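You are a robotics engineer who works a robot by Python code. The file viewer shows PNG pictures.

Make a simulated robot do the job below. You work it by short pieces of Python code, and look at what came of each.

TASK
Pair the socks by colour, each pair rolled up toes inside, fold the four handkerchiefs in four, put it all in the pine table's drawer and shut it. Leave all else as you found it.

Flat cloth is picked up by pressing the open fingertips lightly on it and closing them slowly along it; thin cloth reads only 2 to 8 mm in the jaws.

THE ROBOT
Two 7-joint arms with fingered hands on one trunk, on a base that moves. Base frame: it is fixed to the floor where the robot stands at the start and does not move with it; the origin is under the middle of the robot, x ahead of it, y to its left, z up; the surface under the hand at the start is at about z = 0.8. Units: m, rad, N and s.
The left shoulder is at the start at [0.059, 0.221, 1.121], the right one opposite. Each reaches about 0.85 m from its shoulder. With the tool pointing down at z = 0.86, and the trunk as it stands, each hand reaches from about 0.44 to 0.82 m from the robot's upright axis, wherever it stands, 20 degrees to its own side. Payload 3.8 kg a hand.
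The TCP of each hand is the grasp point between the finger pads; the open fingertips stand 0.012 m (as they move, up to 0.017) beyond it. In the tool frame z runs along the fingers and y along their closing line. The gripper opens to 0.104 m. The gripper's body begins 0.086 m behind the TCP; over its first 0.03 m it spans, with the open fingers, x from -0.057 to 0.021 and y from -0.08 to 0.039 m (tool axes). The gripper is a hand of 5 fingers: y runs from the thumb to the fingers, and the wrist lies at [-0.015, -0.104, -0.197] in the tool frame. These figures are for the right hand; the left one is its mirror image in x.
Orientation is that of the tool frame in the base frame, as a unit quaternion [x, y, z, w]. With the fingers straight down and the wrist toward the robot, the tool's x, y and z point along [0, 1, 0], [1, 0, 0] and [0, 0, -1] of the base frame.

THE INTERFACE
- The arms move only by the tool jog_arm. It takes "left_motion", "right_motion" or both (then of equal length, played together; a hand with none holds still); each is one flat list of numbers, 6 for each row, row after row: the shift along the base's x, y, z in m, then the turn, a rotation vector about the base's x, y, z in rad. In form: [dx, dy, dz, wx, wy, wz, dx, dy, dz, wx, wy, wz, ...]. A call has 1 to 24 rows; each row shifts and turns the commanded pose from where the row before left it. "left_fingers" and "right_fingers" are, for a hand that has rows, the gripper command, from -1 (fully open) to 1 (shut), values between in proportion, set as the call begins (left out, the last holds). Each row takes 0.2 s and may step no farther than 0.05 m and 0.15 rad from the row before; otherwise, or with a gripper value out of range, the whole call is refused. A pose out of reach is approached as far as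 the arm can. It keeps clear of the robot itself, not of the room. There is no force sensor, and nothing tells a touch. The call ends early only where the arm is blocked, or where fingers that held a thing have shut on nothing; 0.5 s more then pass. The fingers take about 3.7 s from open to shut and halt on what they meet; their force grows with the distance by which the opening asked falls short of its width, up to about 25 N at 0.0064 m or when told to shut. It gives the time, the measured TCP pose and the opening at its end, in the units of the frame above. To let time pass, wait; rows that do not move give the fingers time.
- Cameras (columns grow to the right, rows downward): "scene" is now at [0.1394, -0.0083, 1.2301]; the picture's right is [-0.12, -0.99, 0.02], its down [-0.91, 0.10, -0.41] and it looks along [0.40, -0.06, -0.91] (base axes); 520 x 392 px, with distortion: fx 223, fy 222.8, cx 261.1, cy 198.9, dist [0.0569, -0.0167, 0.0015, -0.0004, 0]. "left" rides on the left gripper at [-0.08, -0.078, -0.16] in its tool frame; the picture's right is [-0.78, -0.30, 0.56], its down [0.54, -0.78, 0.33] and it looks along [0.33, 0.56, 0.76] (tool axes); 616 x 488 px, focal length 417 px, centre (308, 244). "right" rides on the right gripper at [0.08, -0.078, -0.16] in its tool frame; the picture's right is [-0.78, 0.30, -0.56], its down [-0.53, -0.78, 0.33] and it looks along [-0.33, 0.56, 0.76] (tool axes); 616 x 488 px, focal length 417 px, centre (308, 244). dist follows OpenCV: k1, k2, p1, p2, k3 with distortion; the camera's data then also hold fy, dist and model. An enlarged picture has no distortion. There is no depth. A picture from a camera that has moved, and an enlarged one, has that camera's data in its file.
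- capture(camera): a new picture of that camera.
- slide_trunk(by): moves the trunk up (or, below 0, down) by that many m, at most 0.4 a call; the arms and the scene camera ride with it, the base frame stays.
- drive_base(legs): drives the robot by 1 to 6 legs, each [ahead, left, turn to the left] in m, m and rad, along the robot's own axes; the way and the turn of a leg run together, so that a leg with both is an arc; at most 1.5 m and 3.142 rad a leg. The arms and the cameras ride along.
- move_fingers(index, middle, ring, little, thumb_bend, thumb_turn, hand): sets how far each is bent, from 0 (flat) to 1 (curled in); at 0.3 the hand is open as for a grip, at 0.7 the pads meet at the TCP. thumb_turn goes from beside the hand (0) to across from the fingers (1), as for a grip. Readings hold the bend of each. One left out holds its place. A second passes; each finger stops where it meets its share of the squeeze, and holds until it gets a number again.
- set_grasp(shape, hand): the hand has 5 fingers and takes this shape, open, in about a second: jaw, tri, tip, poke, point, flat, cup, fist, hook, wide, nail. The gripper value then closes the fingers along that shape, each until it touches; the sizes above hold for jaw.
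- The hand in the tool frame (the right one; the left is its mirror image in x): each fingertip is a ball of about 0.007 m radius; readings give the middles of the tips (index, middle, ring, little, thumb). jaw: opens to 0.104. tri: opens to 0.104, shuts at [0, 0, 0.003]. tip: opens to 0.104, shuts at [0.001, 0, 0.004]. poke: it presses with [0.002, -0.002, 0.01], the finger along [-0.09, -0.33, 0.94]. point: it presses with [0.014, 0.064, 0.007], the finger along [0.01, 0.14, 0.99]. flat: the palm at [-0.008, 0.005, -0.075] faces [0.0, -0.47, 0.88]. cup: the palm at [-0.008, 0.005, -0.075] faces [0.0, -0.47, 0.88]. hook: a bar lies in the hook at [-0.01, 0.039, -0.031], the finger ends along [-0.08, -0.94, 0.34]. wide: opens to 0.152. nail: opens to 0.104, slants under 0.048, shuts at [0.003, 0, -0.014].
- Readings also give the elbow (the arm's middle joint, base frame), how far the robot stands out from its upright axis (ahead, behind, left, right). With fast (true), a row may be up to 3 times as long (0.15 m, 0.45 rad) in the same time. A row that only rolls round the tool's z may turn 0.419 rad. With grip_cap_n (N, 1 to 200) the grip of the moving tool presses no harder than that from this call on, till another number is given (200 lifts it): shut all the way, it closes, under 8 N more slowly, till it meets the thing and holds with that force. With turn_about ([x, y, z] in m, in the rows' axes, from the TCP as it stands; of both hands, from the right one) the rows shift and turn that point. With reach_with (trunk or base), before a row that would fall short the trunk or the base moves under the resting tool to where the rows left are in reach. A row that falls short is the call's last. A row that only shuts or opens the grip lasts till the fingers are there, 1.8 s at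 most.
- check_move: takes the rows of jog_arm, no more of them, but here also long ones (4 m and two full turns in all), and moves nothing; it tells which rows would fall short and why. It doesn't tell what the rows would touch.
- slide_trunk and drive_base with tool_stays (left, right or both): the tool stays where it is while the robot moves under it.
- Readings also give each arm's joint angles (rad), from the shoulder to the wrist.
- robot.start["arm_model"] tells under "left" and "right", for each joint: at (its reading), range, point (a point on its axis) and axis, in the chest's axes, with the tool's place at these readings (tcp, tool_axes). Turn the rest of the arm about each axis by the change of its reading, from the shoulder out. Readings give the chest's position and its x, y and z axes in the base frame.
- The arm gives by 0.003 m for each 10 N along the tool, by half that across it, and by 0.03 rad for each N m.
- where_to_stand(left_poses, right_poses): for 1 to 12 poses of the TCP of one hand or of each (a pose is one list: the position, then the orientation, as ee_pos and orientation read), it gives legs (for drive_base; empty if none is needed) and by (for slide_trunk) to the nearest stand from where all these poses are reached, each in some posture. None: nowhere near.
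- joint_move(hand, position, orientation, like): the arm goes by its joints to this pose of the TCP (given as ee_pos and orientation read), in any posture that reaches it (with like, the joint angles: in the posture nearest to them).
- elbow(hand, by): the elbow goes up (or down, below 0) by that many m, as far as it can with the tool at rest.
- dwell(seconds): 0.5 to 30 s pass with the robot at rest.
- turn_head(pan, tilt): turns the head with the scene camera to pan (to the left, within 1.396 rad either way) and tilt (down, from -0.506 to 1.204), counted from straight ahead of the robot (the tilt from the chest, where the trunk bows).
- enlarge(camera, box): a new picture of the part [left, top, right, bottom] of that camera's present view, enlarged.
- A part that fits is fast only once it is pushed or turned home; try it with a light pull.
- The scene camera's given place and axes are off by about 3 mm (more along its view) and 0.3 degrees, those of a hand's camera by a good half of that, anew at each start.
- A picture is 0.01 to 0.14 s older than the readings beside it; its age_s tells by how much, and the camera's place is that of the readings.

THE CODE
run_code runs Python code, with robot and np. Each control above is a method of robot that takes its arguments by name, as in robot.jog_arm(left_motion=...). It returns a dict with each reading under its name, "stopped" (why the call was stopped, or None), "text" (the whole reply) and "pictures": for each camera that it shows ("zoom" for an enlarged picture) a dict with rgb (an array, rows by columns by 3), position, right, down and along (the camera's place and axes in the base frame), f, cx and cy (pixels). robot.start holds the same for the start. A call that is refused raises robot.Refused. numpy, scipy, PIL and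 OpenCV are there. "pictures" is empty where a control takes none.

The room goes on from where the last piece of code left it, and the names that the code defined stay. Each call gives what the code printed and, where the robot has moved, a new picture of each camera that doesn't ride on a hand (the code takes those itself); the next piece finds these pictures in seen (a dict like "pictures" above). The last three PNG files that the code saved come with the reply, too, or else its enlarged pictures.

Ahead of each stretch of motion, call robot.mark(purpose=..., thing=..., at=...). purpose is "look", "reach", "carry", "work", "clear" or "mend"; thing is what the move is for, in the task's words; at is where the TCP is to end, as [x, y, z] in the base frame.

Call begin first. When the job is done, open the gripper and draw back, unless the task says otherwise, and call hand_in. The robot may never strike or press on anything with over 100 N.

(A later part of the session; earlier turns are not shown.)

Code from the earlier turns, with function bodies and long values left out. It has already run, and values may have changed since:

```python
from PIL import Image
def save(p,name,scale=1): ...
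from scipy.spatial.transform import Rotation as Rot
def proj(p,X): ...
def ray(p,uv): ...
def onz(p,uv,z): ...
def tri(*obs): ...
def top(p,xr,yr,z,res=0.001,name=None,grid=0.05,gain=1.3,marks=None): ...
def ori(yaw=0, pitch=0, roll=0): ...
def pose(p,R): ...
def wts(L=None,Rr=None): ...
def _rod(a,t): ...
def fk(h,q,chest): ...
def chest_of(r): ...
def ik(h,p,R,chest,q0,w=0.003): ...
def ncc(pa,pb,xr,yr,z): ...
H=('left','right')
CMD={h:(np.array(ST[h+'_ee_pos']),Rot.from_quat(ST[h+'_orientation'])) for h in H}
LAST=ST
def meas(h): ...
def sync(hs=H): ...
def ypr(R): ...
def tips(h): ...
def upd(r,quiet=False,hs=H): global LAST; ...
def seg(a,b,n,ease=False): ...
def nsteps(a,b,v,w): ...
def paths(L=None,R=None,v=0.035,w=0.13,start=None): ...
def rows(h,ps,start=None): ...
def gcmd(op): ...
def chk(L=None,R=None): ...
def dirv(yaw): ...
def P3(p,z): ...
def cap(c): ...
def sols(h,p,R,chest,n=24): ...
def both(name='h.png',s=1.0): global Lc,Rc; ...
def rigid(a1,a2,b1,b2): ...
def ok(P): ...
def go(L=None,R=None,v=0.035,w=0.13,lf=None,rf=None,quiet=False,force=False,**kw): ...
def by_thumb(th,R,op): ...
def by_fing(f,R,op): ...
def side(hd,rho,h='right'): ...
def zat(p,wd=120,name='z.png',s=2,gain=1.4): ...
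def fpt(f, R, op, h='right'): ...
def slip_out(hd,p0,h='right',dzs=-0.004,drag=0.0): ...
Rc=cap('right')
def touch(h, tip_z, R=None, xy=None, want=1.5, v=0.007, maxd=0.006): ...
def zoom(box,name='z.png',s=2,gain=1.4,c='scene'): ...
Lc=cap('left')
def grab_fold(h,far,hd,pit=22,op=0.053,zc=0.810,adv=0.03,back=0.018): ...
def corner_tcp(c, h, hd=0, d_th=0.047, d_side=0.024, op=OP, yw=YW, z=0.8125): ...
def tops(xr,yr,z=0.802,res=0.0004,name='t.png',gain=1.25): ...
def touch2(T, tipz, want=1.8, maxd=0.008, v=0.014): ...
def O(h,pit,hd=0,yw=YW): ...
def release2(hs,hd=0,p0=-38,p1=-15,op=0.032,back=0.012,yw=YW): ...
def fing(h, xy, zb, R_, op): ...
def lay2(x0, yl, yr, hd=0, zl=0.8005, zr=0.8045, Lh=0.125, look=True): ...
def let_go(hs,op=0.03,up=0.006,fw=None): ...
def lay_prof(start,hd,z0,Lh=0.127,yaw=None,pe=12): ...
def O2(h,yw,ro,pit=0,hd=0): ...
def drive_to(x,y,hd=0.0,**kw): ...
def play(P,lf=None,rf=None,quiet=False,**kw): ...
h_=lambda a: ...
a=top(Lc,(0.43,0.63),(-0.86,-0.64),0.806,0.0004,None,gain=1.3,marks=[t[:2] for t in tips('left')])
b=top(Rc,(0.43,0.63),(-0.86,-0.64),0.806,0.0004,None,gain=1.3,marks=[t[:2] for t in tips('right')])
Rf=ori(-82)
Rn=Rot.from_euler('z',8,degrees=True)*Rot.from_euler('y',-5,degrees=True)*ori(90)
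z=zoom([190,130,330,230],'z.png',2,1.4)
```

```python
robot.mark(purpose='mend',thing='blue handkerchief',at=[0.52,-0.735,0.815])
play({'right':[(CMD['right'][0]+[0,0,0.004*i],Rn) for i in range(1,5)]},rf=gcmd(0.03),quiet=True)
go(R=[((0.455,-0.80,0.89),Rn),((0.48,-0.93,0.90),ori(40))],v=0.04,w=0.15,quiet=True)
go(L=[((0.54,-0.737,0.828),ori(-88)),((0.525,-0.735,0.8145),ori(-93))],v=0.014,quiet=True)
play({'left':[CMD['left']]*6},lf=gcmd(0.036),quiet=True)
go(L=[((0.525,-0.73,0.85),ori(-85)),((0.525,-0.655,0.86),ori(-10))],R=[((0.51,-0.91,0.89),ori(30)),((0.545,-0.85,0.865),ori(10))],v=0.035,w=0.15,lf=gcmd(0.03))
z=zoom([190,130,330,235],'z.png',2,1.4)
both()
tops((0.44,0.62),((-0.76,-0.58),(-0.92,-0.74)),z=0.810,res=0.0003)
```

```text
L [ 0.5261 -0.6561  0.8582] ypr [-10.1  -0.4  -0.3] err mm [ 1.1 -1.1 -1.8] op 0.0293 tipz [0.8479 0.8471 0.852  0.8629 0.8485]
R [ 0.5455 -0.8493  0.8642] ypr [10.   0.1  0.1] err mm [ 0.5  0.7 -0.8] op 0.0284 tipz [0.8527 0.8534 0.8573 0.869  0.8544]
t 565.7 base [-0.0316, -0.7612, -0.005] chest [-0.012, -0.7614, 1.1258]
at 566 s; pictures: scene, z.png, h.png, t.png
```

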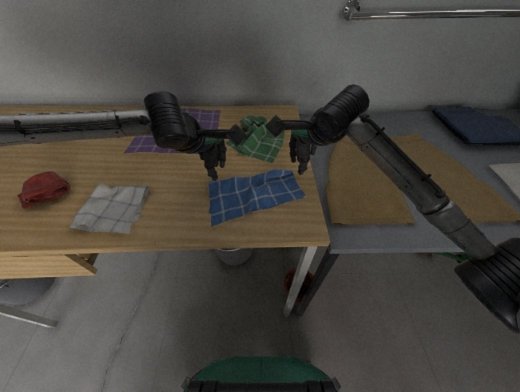

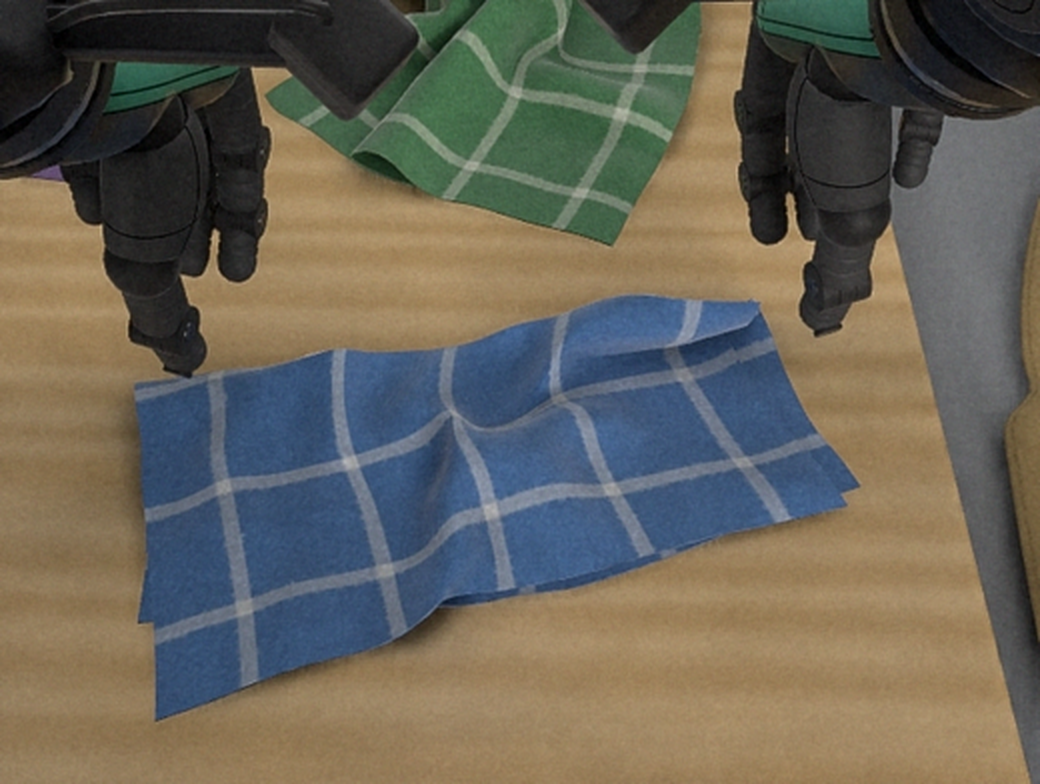

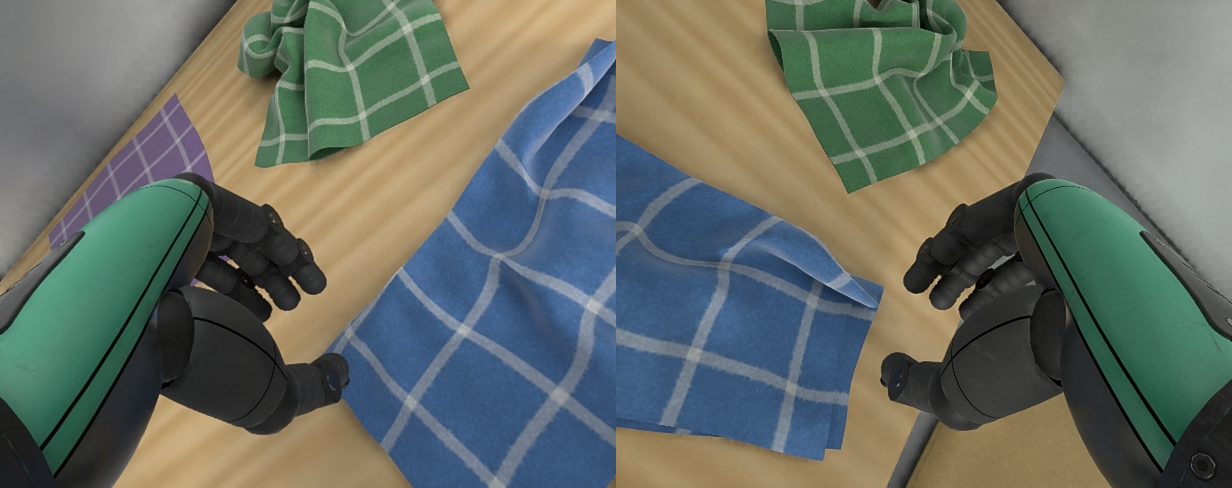

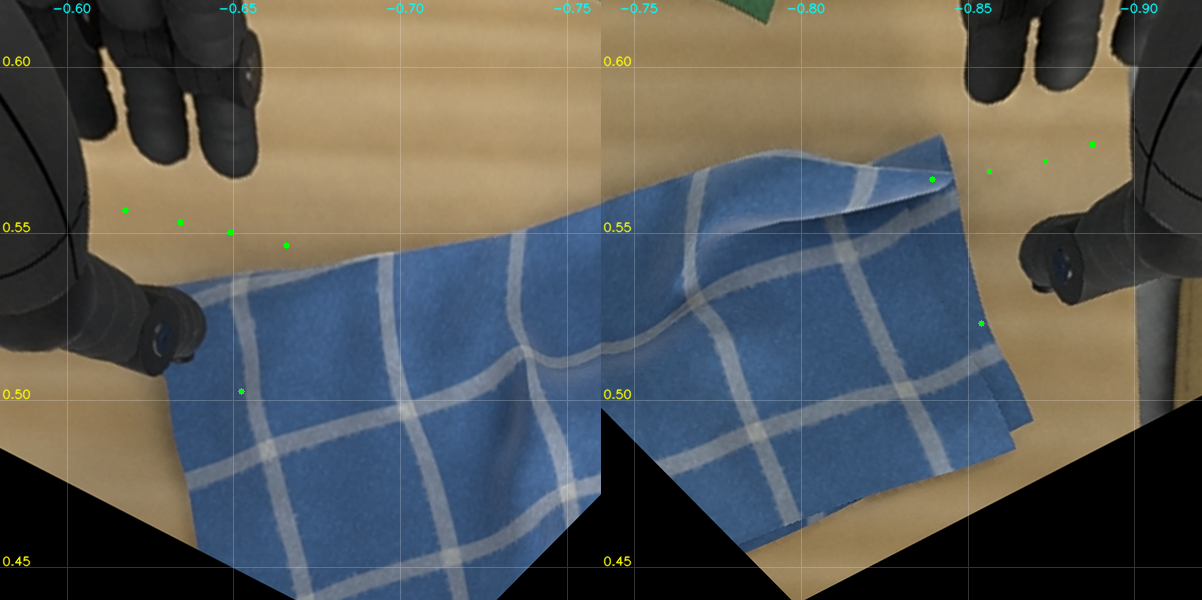

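```python
import inspect
S=cap('scene'); 
im=Image.fromarray(np.clip(S['rgb'].astype(float)*1.3,0,255).astype('uint8')).resize((1040,784),Image.LANCZOS); im.save('s.png')
both('h.png')
top(S,(0.3,0.96),(-1.15,-0.25),0.802,0.001,'t.png')
print(LAST.keys())
print(LAST['robot x, y, heading'])
```

```text
dict_keys(['stopped', 'text', 't', 'left_ee_pos', 'left_orientation', 'left_opening', 'left_shape', 'left_bend', 'left_fingertips', 'left_joint angles', 'left_elbow', 'right_ee_pos', 'right_orientation', 'right_opening', 'right_shape', 'right_bend', 'right_fingertips', 'right_joint angles', 'right_elbow', "left joints allow a turn about the tool's z of", "right joints allow a turn about the tool's z of", 'trunk travel left (down, up)', 'robot x, y, heading', 'stands out', 'chest position', 'chest axes', 'head pan, tilt', 'pictures'])
[-0.0316, -0.7612, -0.005]
at 566 s; pictures: s.png, h.png, t.png
```

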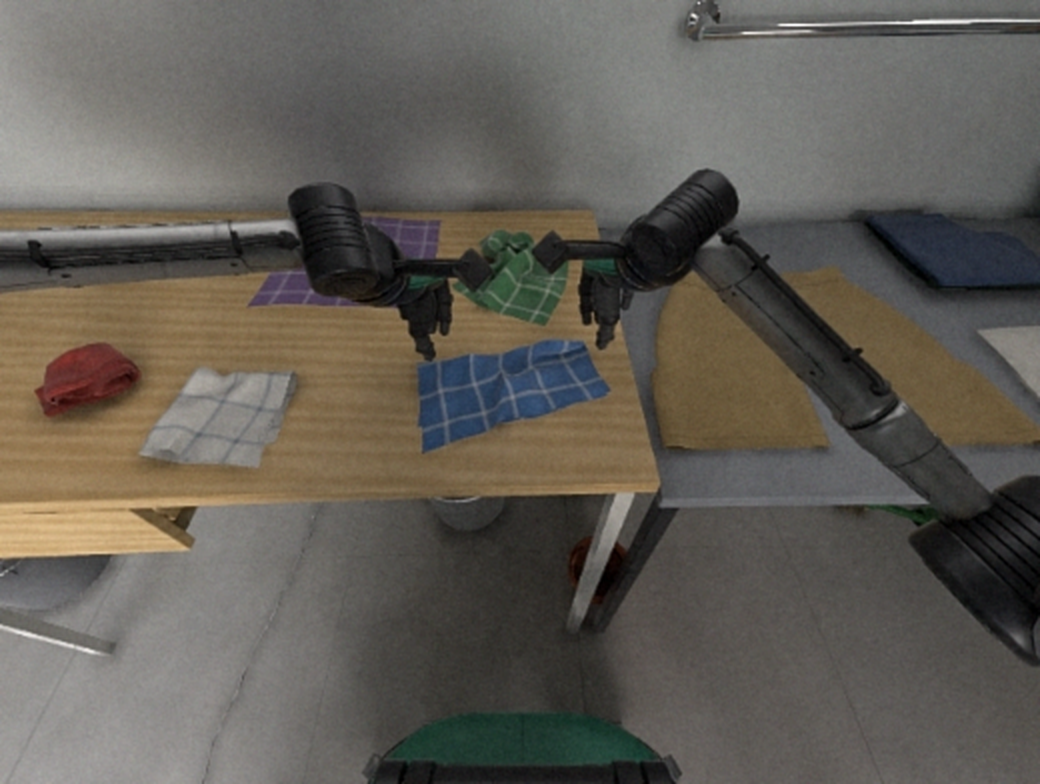

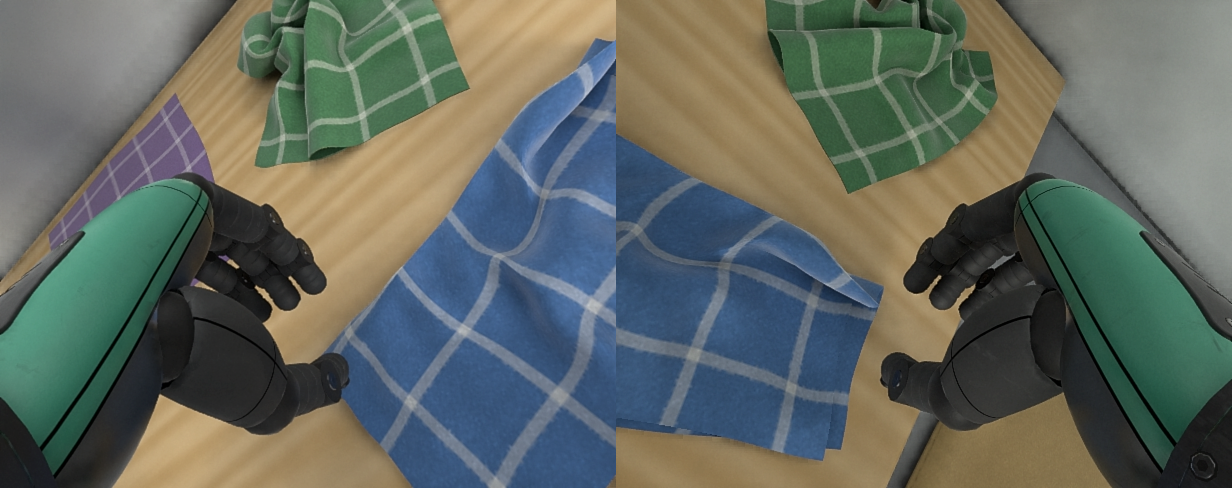

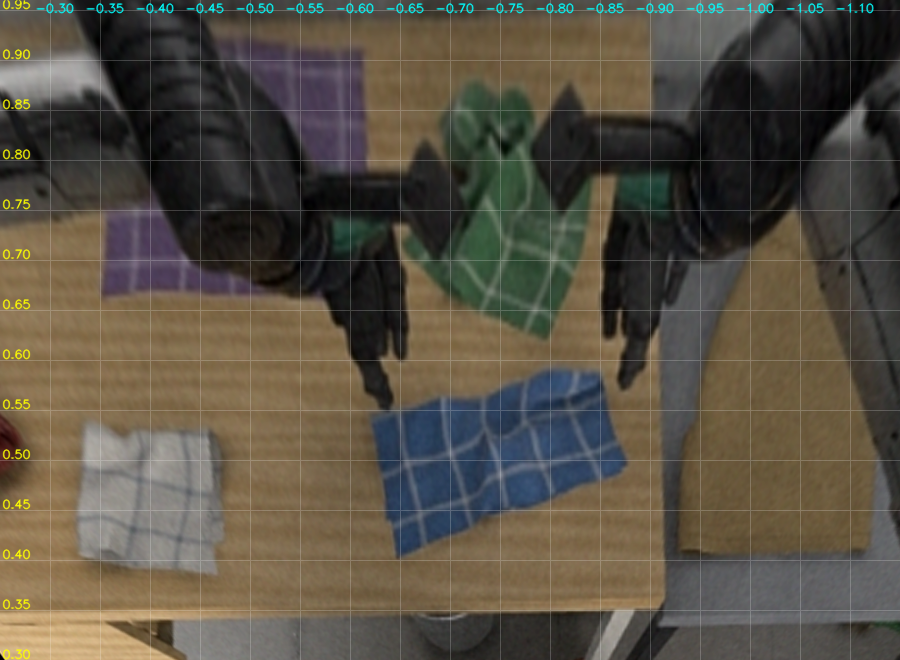

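```python
Z=zat((0.55,-0.93,0.79),170,'z.png',s=1.5)
rows_=[]
for z in (0.74,0.76,0.78):
    a=top(Z,(0.36,0.70),(-1.06,-0.86),z,0.001,None); b=top(Rc,(0.36,0.70),(-1.06,-0.86),z,0.001,None)
    rows_.append(np.vstack([a,b]))
Image.fromarray(np.hstack(rows_)).resize((1200,1360)).save('t.png')
```

```text
at 566 s; pictures: z.png, t.png
```

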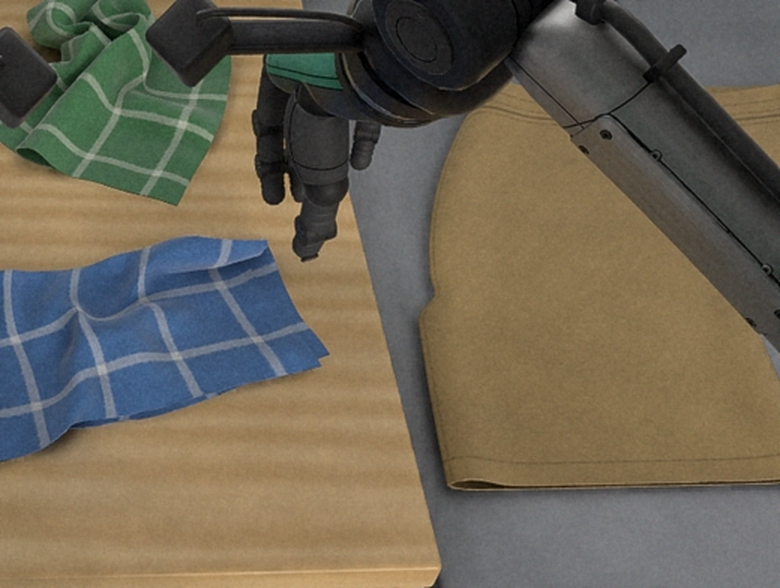

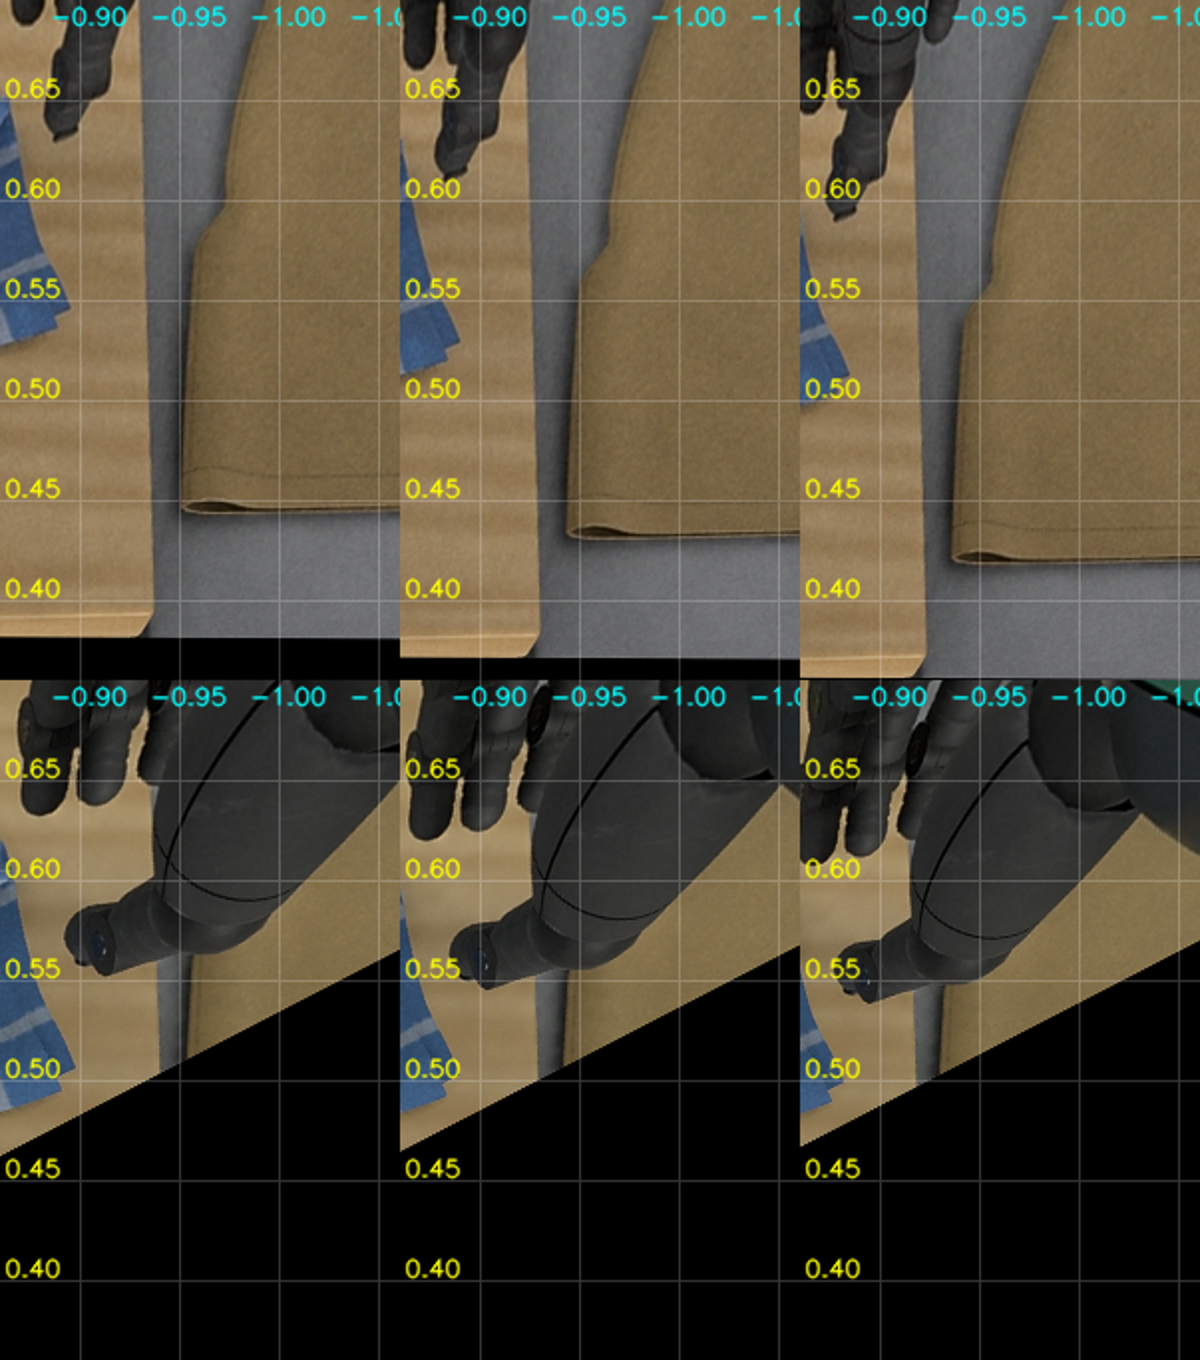

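```python
tops((0.38,0.63),((-0.76,-0.58),(-0.92,-0.72)),0.805,0.0003)
print(np.round(tips('left'),4),np.round(tips('right'),4))
print(CMD)
```

```text
[[ 0.5466 -0.6659  0.8549]
 [ 0.5503 -0.649   0.8541]
 [ 0.5535 -0.634   0.859 ]
 [ 0.5569 -0.6176  0.8699]
 [ 0.5028 -0.6524  0.8555]] [[ 0.5664 -0.8392  0.8597]
 [ 0.5686 -0.8564  0.8604]
 [ 0.5717 -0.8731  0.8643]
 [ 0.5768 -0.8873  0.876 ]
 [ 0.5232 -0.8539  0.8614]]
{'left': (array([ 0.525, -0.655,  0.86 ]), Rotation.from_matrix(array([[ 0.1736,  0.9848,  0.    ],
                            [ 0.9848, -0.1736,  0.    ],
                            [ 0.    ,  0.    , -1.    ]]))), 'right': (array([ 0.545, -0.85 ,  0.865]), Rotation.from_matrix(array([[-0.1736,  0.9848,  0.    ],
                            [ 0.9848,  0.1736,  0.    ],
                            [ 0.    ,  0.    , -1.    ]])))}
at 566 s; pictures: t.png
```

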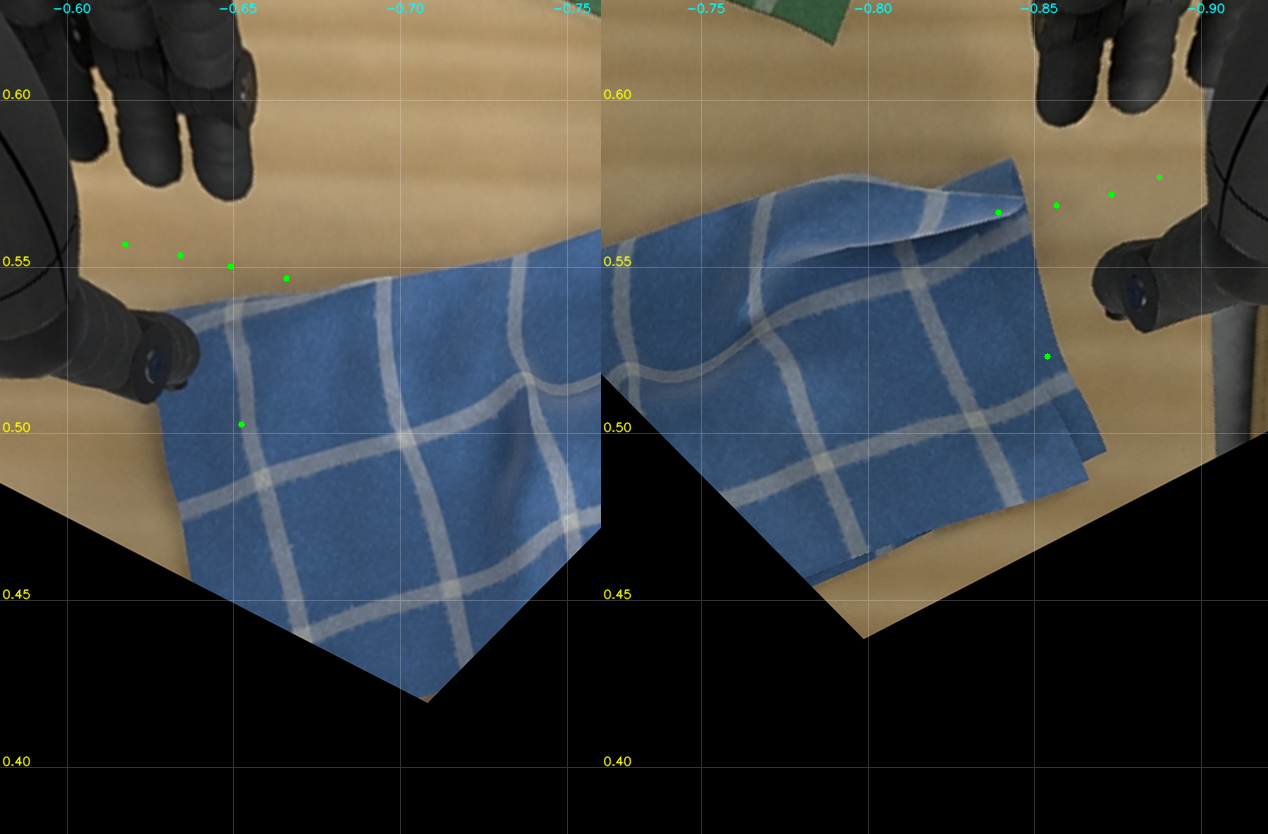

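```python
def camsep(pl,Rl,pr,Rr):
    return np.linalg.norm((np.array(pl)+Rl.apply([-0.08,-0.078,-0.16]))-(np.array(pr)+Rr.apply([0.08,-0.078,-0.16])))
RL=O2('left',10,4,0,13); RR=O2('right',10,4,0,13)
pl=np.array([0.531,-0.654,0.83]); pr=np.array([0.563,-0.813,0.835])
print(camsep(pl,RL,pr,RR))
robot.mark(purpose='reach',thing='blue handkerchief',at=[0.563,-0.813,0.812])
go(L=[(pl,RL)],R=[(pr+[0,0,0.005],RR)],v=0.02,lf=gcmd(0.03),rf=gcmd(0.033),quiet=True)
touch2({'left':(pl[:2],RL),'right':(pr[:2],RR)},{'left':0.799,'right':0.803},want=1.6)
both('h.png')
```

```text
0.05470553025756495
left give 1.5 cmd z 0.8107 tipz [0.8025 0.8006 0.8044 0.8142 0.8023]
right give 2.9 cmd z 0.8146 tipz [0.8073 0.8059 0.8088 0.8205 0.8069]
at 568 s; pictures: scene, h.png
```

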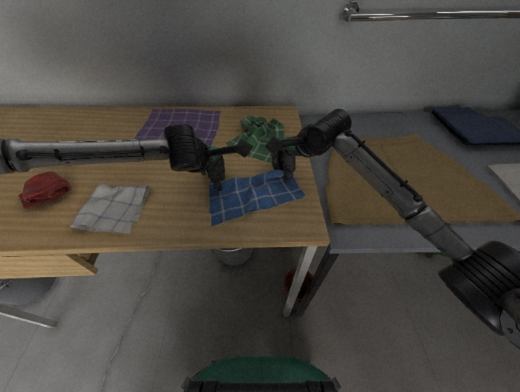

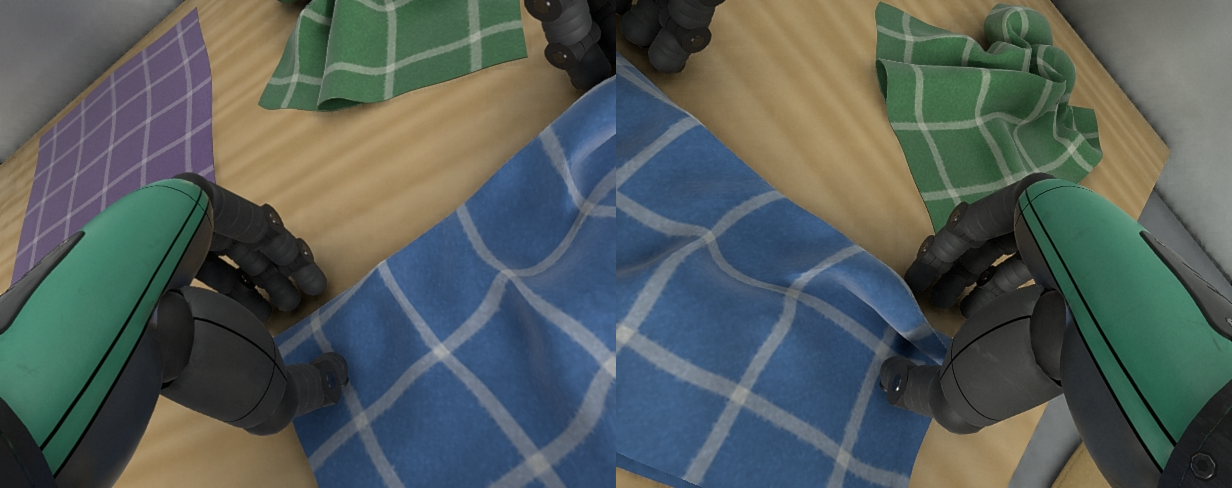

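```python
def close2(hs,n=6,dz=0.0,**kw):
    P={h:[(CMD[h][0]+[0,0,dz*(i+1)/n],CMD[h][1]) for i in range(n)] for h in hs}
    return play(P,**{h[0]+'f':1.0 for h in hs},**kw)
def rel(h,d): return (CMD[h][0]+np.array(d,float),CMD[h][1])
close2(['left','right'],7,quiet=True)
print(LAST['left_opening'],LAST['right_opening'])
both('h0.png')
robot.mark(purpose='work',thing='blue handkerchief',at=[0.56,-0.82,0.84])
go(L=[rel('left',[0,0,0.025])],R=[rel('right',[0,0,0.025])],v=0.01)
both('h.png')
```

```text
0.0 0.0
L [ 0.5315 -0.6547  0.8339] ypr [ 3.  -1.  -4.1] err mm [ 0.5 -0.7 -1.8] op 0.0 tipz [0.823  0.8221 0.8246 0.8359 0.8234]
R [ 0.5632 -0.8132  0.838 ] ypr [22.9 -0.6  3.9] err mm [ 0.2 -0.2 -1.6] op 0.0 tipz [0.8275 0.8251 0.8293 0.8397 0.8284]
t 572.5 base [-0.0316, -0.7612, -0.005] chest [-0.0122, -0.7613, 1.1258]
at 573 s; pictures: scene, h0.png, h.png
```

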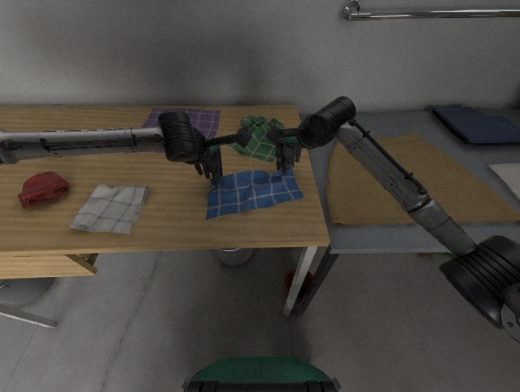

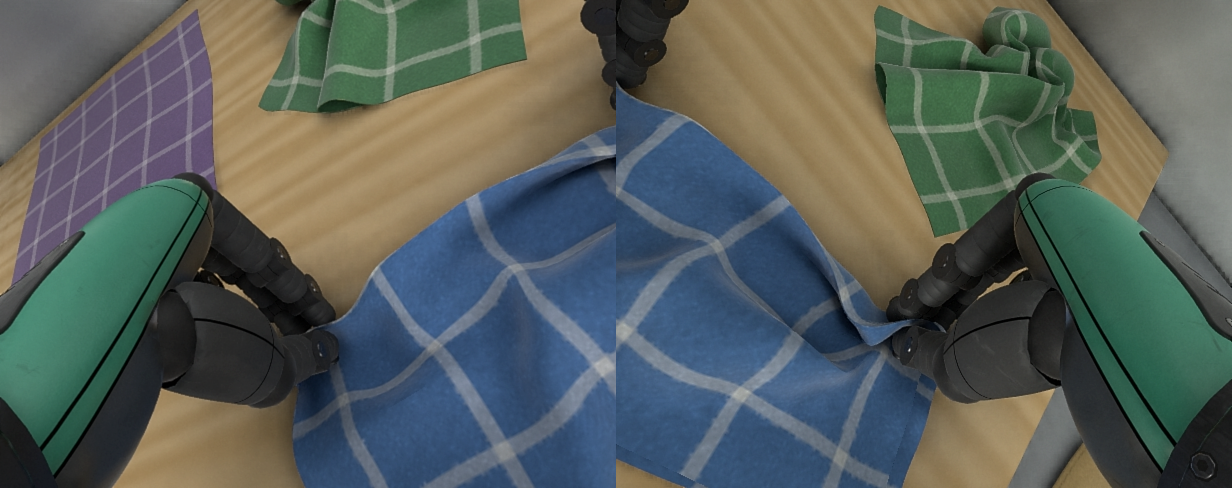

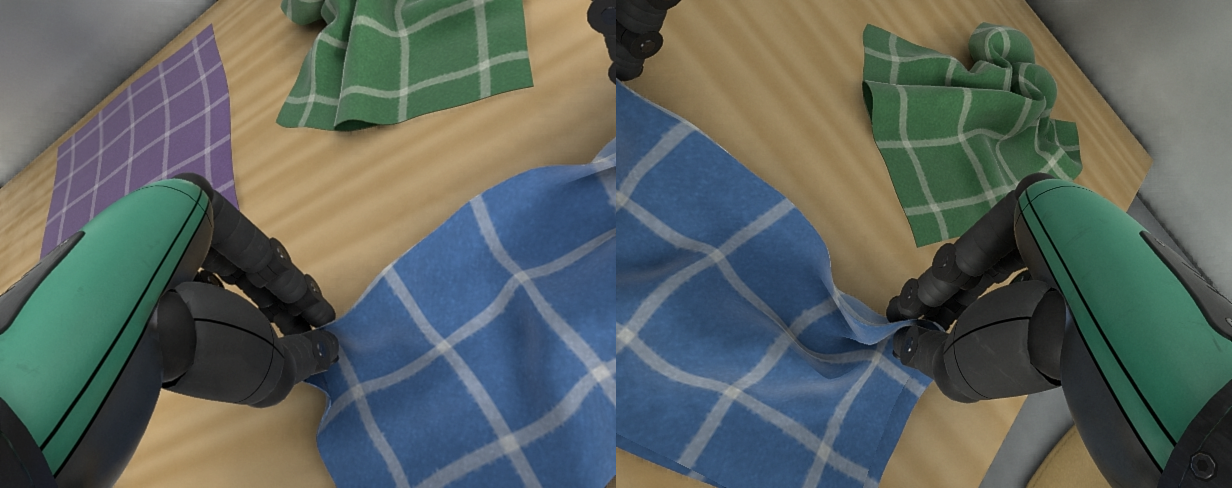

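```python
robot.mark(purpose='carry',thing='blue handkerchief',at=[0.435,-0.903,0.955])
go(L=[((0.505,-0.655,0.90),O('left',0,6,yw=6)),((0.47,-0.68,0.952),O('left',0,0,yw=6)),((0.435,-0.71,0.952),O('left',0,0,yw=6))],
   R=[((0.52,-0.835,0.904),O('right',0,6,yw=6)),((0.47,-0.872,0.956),O('right',0,0,yw=6)),((0.435,-0.903,0.956),O('right',0,0,yw=6))],v=0.022)
both('h.png'); Z=zat((0.45,-0.81,0.88),200,'z.png',s=1.6)
```

```text
L [ 0.4344 -0.713   0.951 ] ypr [-6.2 -0.3 -0.3] err mm [-0.6 -3.  -1. ] op 0.0 tipz [0.9399 0.9399 0.9435 0.9558 0.9411]
R [ 0.4343 -0.9005  0.9554] ypr [ 6.  -0.3  0.3] err mm [-0.7  2.5 -0.6] op 0.0 tipz [0.9443 0.9441 0.9485 0.9599 0.9448]
t 575.2 base [-0.0317, -0.7612, -0.005] chest [-0.0121, -0.7616, 1.1252]
at 576 s; pictures: scene, h.png, z.png
```

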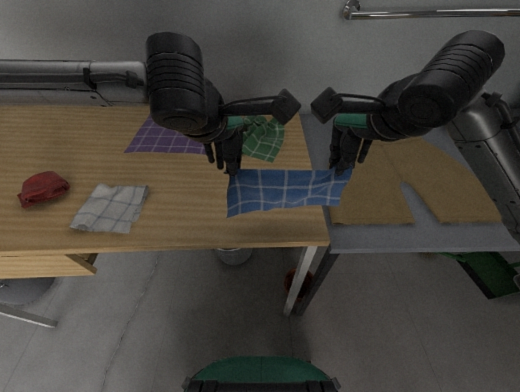

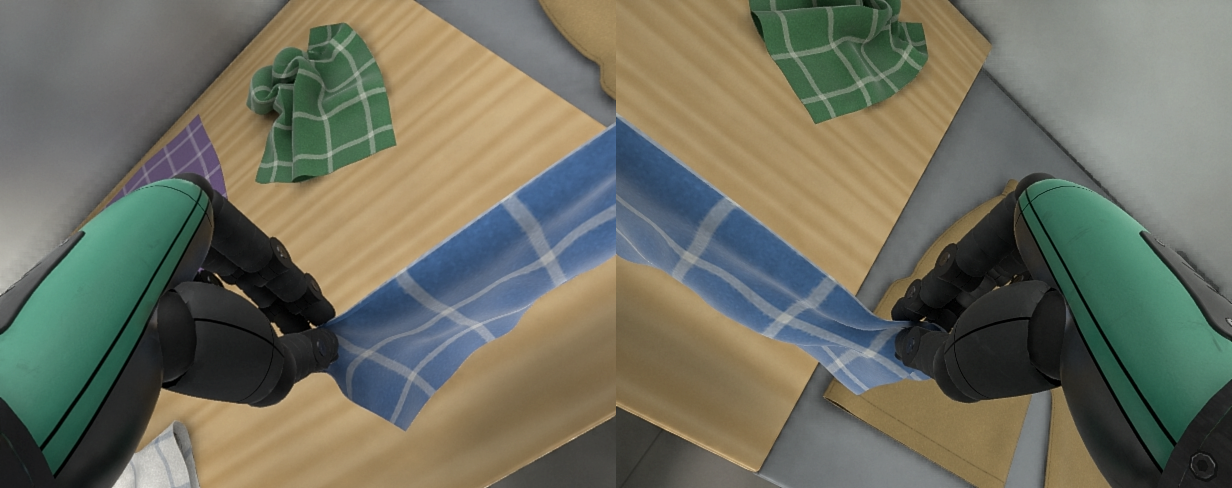

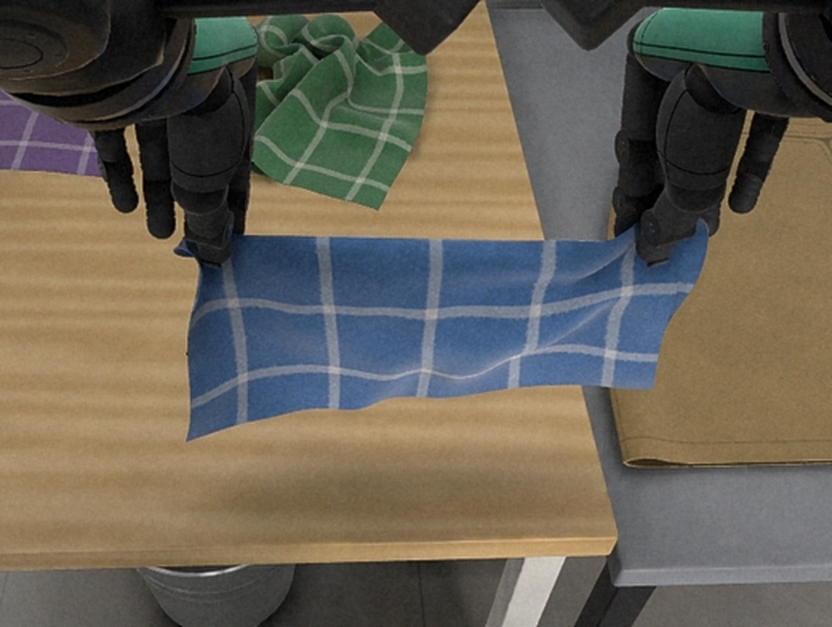

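```python
print(tri((Z,np.array([654,388])/1.6),(Rc,(240,396))))
print(tri((Z,np.array([187,440])/1.6),(Lc,(405,431))))
print(onz(Rc,(986-616,62),0.802),onz(Rc,(760-616,470),0.802),onz(Rc,(820-616,362),0.802))
print(onz(Z,np.array([615,537])/1.6,0.802),onz(Z,np.array([540,238])/1.6,0.802))
print(onz(Z,np.array([708,230])/1.6,0.95))
print(tri((Z,np.array([622,463])/1.6),(Rc,(824-616,396))))
```

```text
(array([ 0.4199, -0.9309,  0.8547]), [0.0022948069183609003, 0.0022948069183612993])
(array([ 0.3942, -0.6894,  0.8458]), [0.0005090198068030357, 0.0005090198068031964])
[ 0.9116 -0.8954  0.802 ] [ 0.363  -0.9126  0.802 ] [ 0.4408 -0.9103  0.802 ]
[ 0.361  -0.9138  0.802 ] [ 0.5888 -0.9071  0.802 ]
[ 0.439  -0.9367  0.95  ]
(array([ 0.4303, -0.9388,  0.7656]), [0.00144979826013663, 0.0014497982601365776])
at 576 s; pictures: none, as the robot has not moved
```

```python
prof=[(0.0,0.118,0),(0.018,0.102,0),(0.058,0.082,3),(0.098,0.046,8),(0.124,0.024,13),(0.132,0.016,16)]
robot.mark(purpose='carry',thing='blue handkerchief',at=[0.567,-0.905,0.82])
go(L=[((0.435+a,-0.721+0.003*a/0.13,0.8005+b),O('left',c,0,yw=6)) for a,b,c in prof],R=[((0.435+a,-0.907+0.003*a/0.13,0.8045+b),O('right',c,0,yw=6)) for a,b,c in prof],v=0.018)
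both('h.png'); Z=zat((0.5,-0.81,0.80),170,'z.png',s=1.6)
```

```text
L [ 0.5674 -0.7204  0.8156] ypr [-6.4 15.8 -2.2] err mm [ 0.4 -2.4 -0.9] op 0.0 tipz [0.8029 0.8038 0.8072 0.8179 0.8086]
R [ 0.567  -0.9025  0.8208] ypr [ 6.3 15.9  2. ] err mm [0.  1.5 0.3] op 0.0 tipz [0.8088 0.8084 0.813  0.8234 0.8128]
t 579.0 base [-0.0316, -0.7612, -0.005] chest [-0.0116, -0.7613, 1.1253]
at 579 s; pictures: scene, h.png, z.png
```

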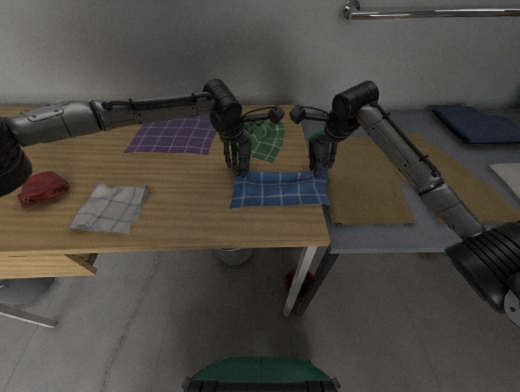

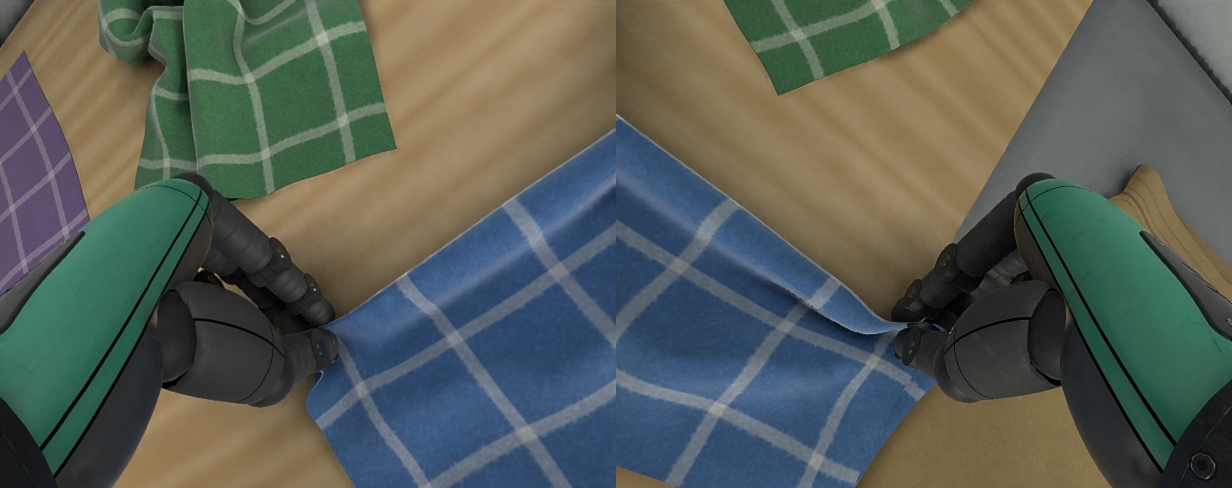

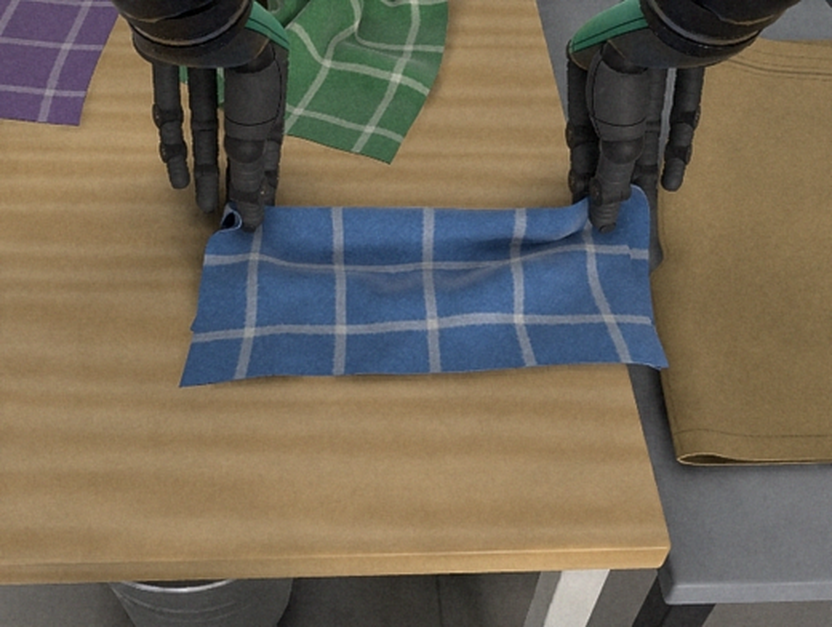

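```python
robot.mark(purpose='clear',thing='blue handkerchief',at=[0.58,-0.91,0.87])
let_go(['left','right'],0.03,0.006,fw=np.array([0.012,0,0]))
go(L=[rel('left',[0.008,0,0.02]),(CMD['left'][0]+[0.0,0.01,0.05],O('left',8,0,yw=6))],R=[rel('right',[0.01,0,0.02]),(CMD['right'][0]+[0.0,-0.015,0.05],O('right',5,0,yw=14))],v=0.02,quiet=True)
both('h.png'); Z=zat((0.5,-0.81,0.80),170,'z.png',s=1.6)
top(Z,(0.38,0.63),(-0.98,-0.65),0.803,0.0004,'t.png')
```

```text
L [ 0.5794 -0.7187  0.8205] ypr [-6.3 15.8 -2.1] err mm [ 0.4 -0.7 -2. ] op 0.0307 tipz [0.8041 0.8032 0.8063 0.8171 0.8172]
R [ 0.5793 -0.9033  0.8254] ypr [ 6.3 15.9  1.7] err mm [ 0.3  0.7 -1.1] op 0.0287 tipz [0.8087 0.808  0.8106 0.8215 0.822 ]
t 580.3 base [-0.0316, -0.7612, -0.005] chest [-0.0119, -0.7614, 1.1253]
at 582 s; pictures: scene, h.png, z.png, t.png
```

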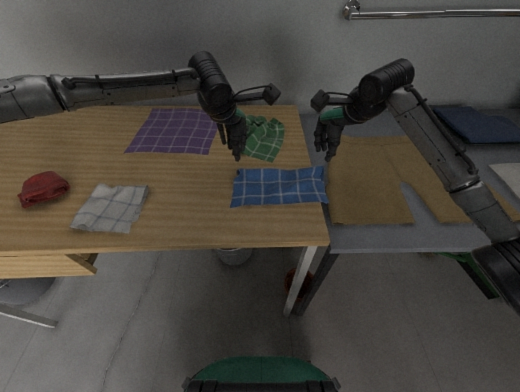

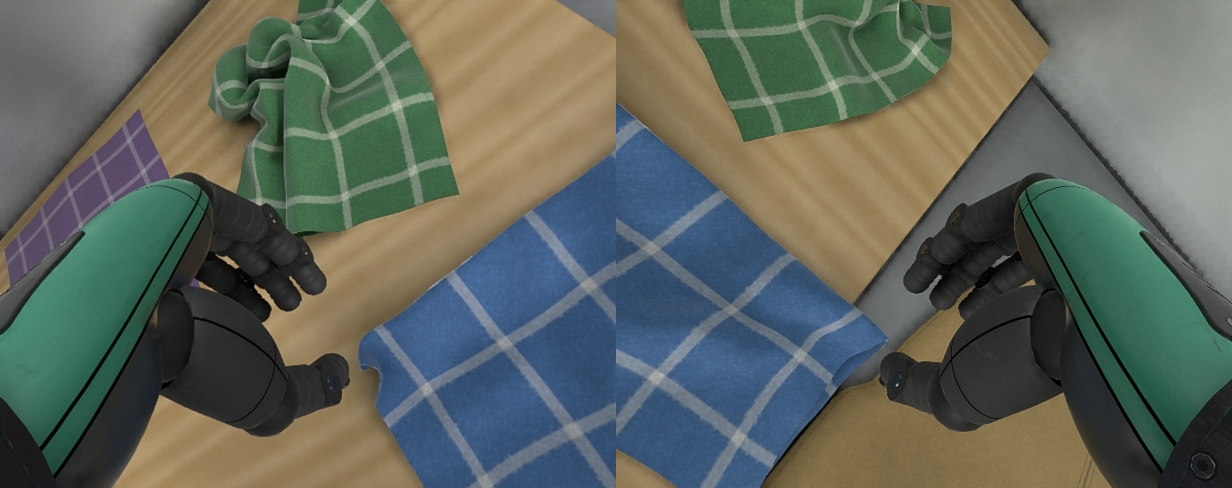

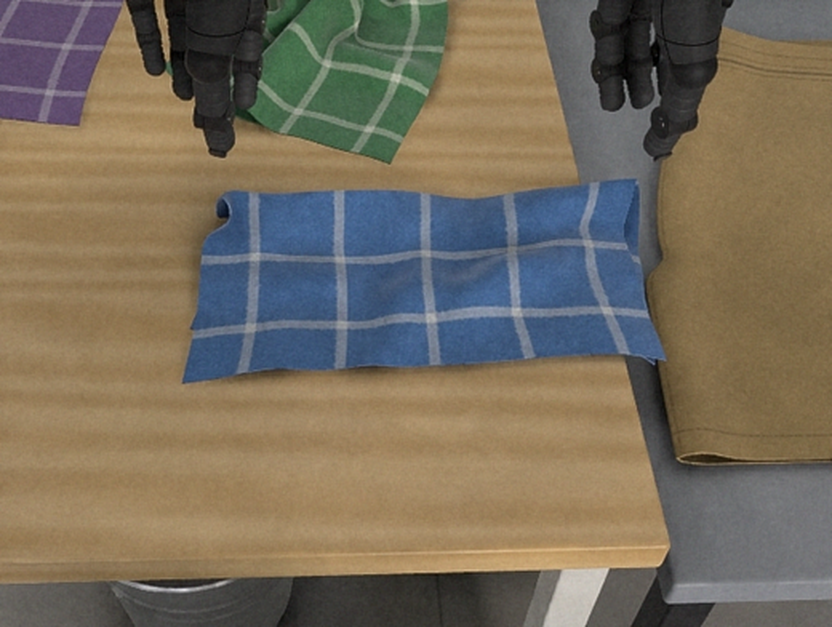

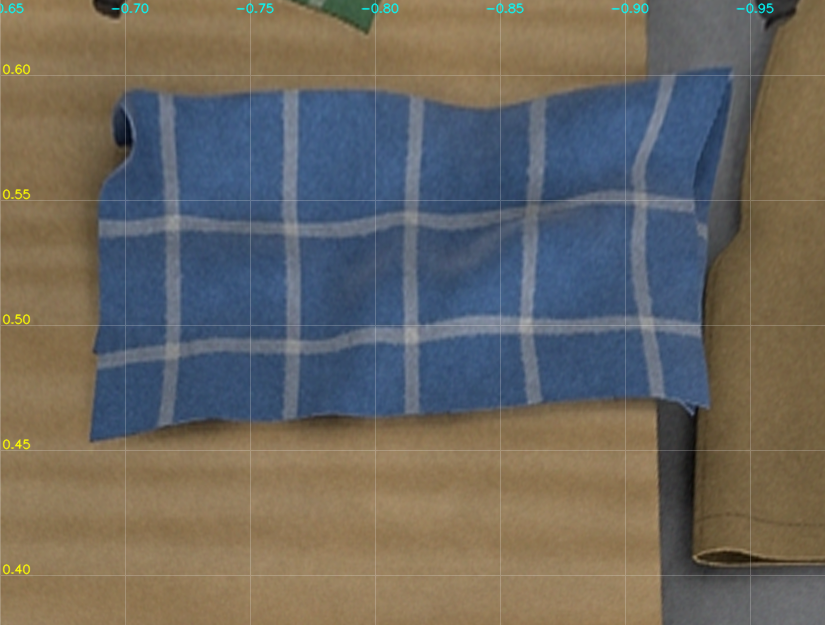

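```python
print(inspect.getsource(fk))
def track(h,poses,chest,q=None):
    q=np.array(LAST[h+'_joint angles']) if q is None else q
    for p,R_ in poses:
        q,e=ik(h,np.array(p,float),R_,chest,q)
        print(np.round(p,3),np.round(q,2),'err',round(e,4),'elbow',np.round(fk(h,q,chest)[2][3],3) if np.ndim(fk(h,q,chest)[2])>1 else np.round(fk(h,q,chest)[2],3))
    return q
ch=np.array(LAST['chest position'])
ps=[((0.55,-0.95,0.87),ori(45,-15)),((0.52,-0.94,0.83),ori(90,-45)),((0.52,-0.92,0.81),ori(90,-45)),((0.52,-0.86,0.90),ori(90,-20)),((0.52,-0.78,0.90),ori(90,5)),((0.52,-0.70,0.825),ori(90,30))]
track('right',ps,ch)
chk(R=ps)
```

```text
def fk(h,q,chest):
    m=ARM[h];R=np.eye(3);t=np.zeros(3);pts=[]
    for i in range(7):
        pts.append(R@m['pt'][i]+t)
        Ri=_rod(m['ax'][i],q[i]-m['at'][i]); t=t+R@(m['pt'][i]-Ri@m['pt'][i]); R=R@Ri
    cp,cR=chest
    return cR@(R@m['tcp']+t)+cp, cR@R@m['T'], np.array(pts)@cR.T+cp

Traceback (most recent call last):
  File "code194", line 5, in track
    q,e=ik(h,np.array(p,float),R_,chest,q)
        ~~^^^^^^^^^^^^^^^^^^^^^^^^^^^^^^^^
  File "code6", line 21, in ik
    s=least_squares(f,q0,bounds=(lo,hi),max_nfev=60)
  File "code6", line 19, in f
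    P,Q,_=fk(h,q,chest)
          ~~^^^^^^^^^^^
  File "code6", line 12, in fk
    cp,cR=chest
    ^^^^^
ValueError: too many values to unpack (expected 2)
at 582 s; pictures: none, as the robot has not moved
```

```python
def chest_now(): return (np.array(LAST['chest position']),np.array(LAST['chest axes']).T)
def chest_at(x,y,hd=0,z=1.125):
    R_=Rot.from_euler('z',hd).as_matrix(); c0,R0=chest_now(); bh=LAST['robot x, y, heading'][2]
    return (np.array([x,y,z])+R_@[0.0197,0,0], R_@Rot.from_euler('z',-bh).as_matrix()@R0)
print(LAST['chest axes'])
ch=chest_now()
track('right',ps,ch)
chk(R=ps)
```

```text
[[0.9849, -0.0064, -0.1731], [0.0065, 1.0, 0.0], [0.1731, -0.0012, 0.9849]]
[ 0.55 -0.95  0.87] [ 0.64  0.66 -0.28  1.75  1.15 -1.15 -0.43] err 0.0001 elbow [ 0.156 -1.155  0.92 ]
[ 0.52 -0.94  0.83] [ 0.82  0.35 -0.04  0.93  1.74 -1.76 -1.58] err 0.0002 elbow [ 0.214 -1.084  0.917]
[ 0.52 -0.92  0.81] [ 0.81  0.32 -0.06  0.9   1.72 -1.72 -1.62] err 0.0 elbow [ 0.213 -1.074  0.912]
[ 0.52 -0.86  0.9 ] [ 0.9   0.32 -0.25  1.38  1.43 -1.68 -1.09] err 0.0001 elbow [ 0.232 -1.068  0.928]
[ 0.52 -0.78  0.9 ] [ 1.11  0.16 -0.56  1.34  1.09 -1.73 -0.84] err 0.0 elbow [ 0.275 -1.014  0.967]
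[ 0.52  -0.7    0.825] [ 1.29 -0.19 -0.89  0.84  0.8  -1.67 -0.78] err 0.0001 elbow [ 0.288 -0.907  1.011]
right hand would fall short: row 6 (row 6: the arm would meet the other arm; short by 0.041 m and 0.157 rad; no clear posture reaches the last pose from here; it does with the base 0.1 m ahead and 0.0 to the left; it does with the tool turned by [0.524, 0.0, 0.0] rad about the base axes; with reach_with the robot looks for a place from which the rows are in reach)
at 582 s; pictures: scene
```

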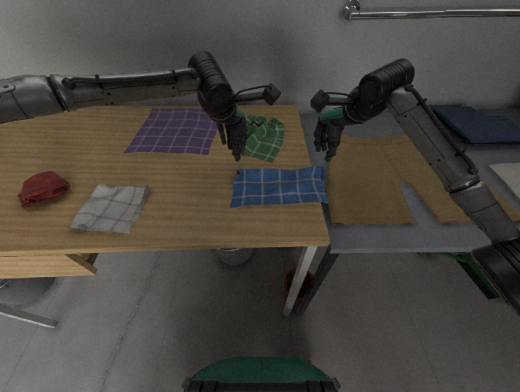

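```python
robot.mark(purpose='reach',thing='blue handkerchief',at=[0.515,-0.955,0.812])
RP=ori(90,-45)
go(L=[((0.58,-0.62,0.90),O('left',4,0,yw=6)),((0.57,-0.52,0.91),O('left',0,0,yw=10)),((0.57,-0.50,0.91),O('left',0,0,yw=10))],
   R=[((0.55,-0.95,0.875),ori(50,-15)),((0.518,-0.962,0.84),ori(85,-41)),((0.515,-0.958,0.815),RP)],v=0.03,w=0.14)
both('h.png'); Z=zat((0.5,-0.93,0.80),110,'z.png',s=1.6)
print(np.round(tips('right'),4))
```

```text
L [ 0.5706 -0.5002  0.9084] ypr [-10.3  -0.3   0. ] err mm [ 0.6 -0.2 -1.6] op 0.0307 tipz [0.8979 0.8974 0.9016 0.9141 0.8986]
R [ 0.5156 -0.9572  0.8141] ypr [ 90.4 -45.3  -0. ] err mm [ 0.6  0.8 -0.9] op 0.0287 tipz [0.8202 0.8205 0.8234 0.8333 0.7888]
t 584.8 base [-0.0316, -0.7612, -0.005] chest [-0.0124, -0.7616, 1.1257]
[[ 0.5097 -0.9388  0.8272]
 [ 0.5268 -0.9382  0.8275]
 [ 0.5425 -0.9401  0.8304]
 [ 0.5585 -0.9475  0.8403]
 [ 0.5152 -0.9714  0.7958]]
at 585 s; pictures: scene, h.png, z.png
```

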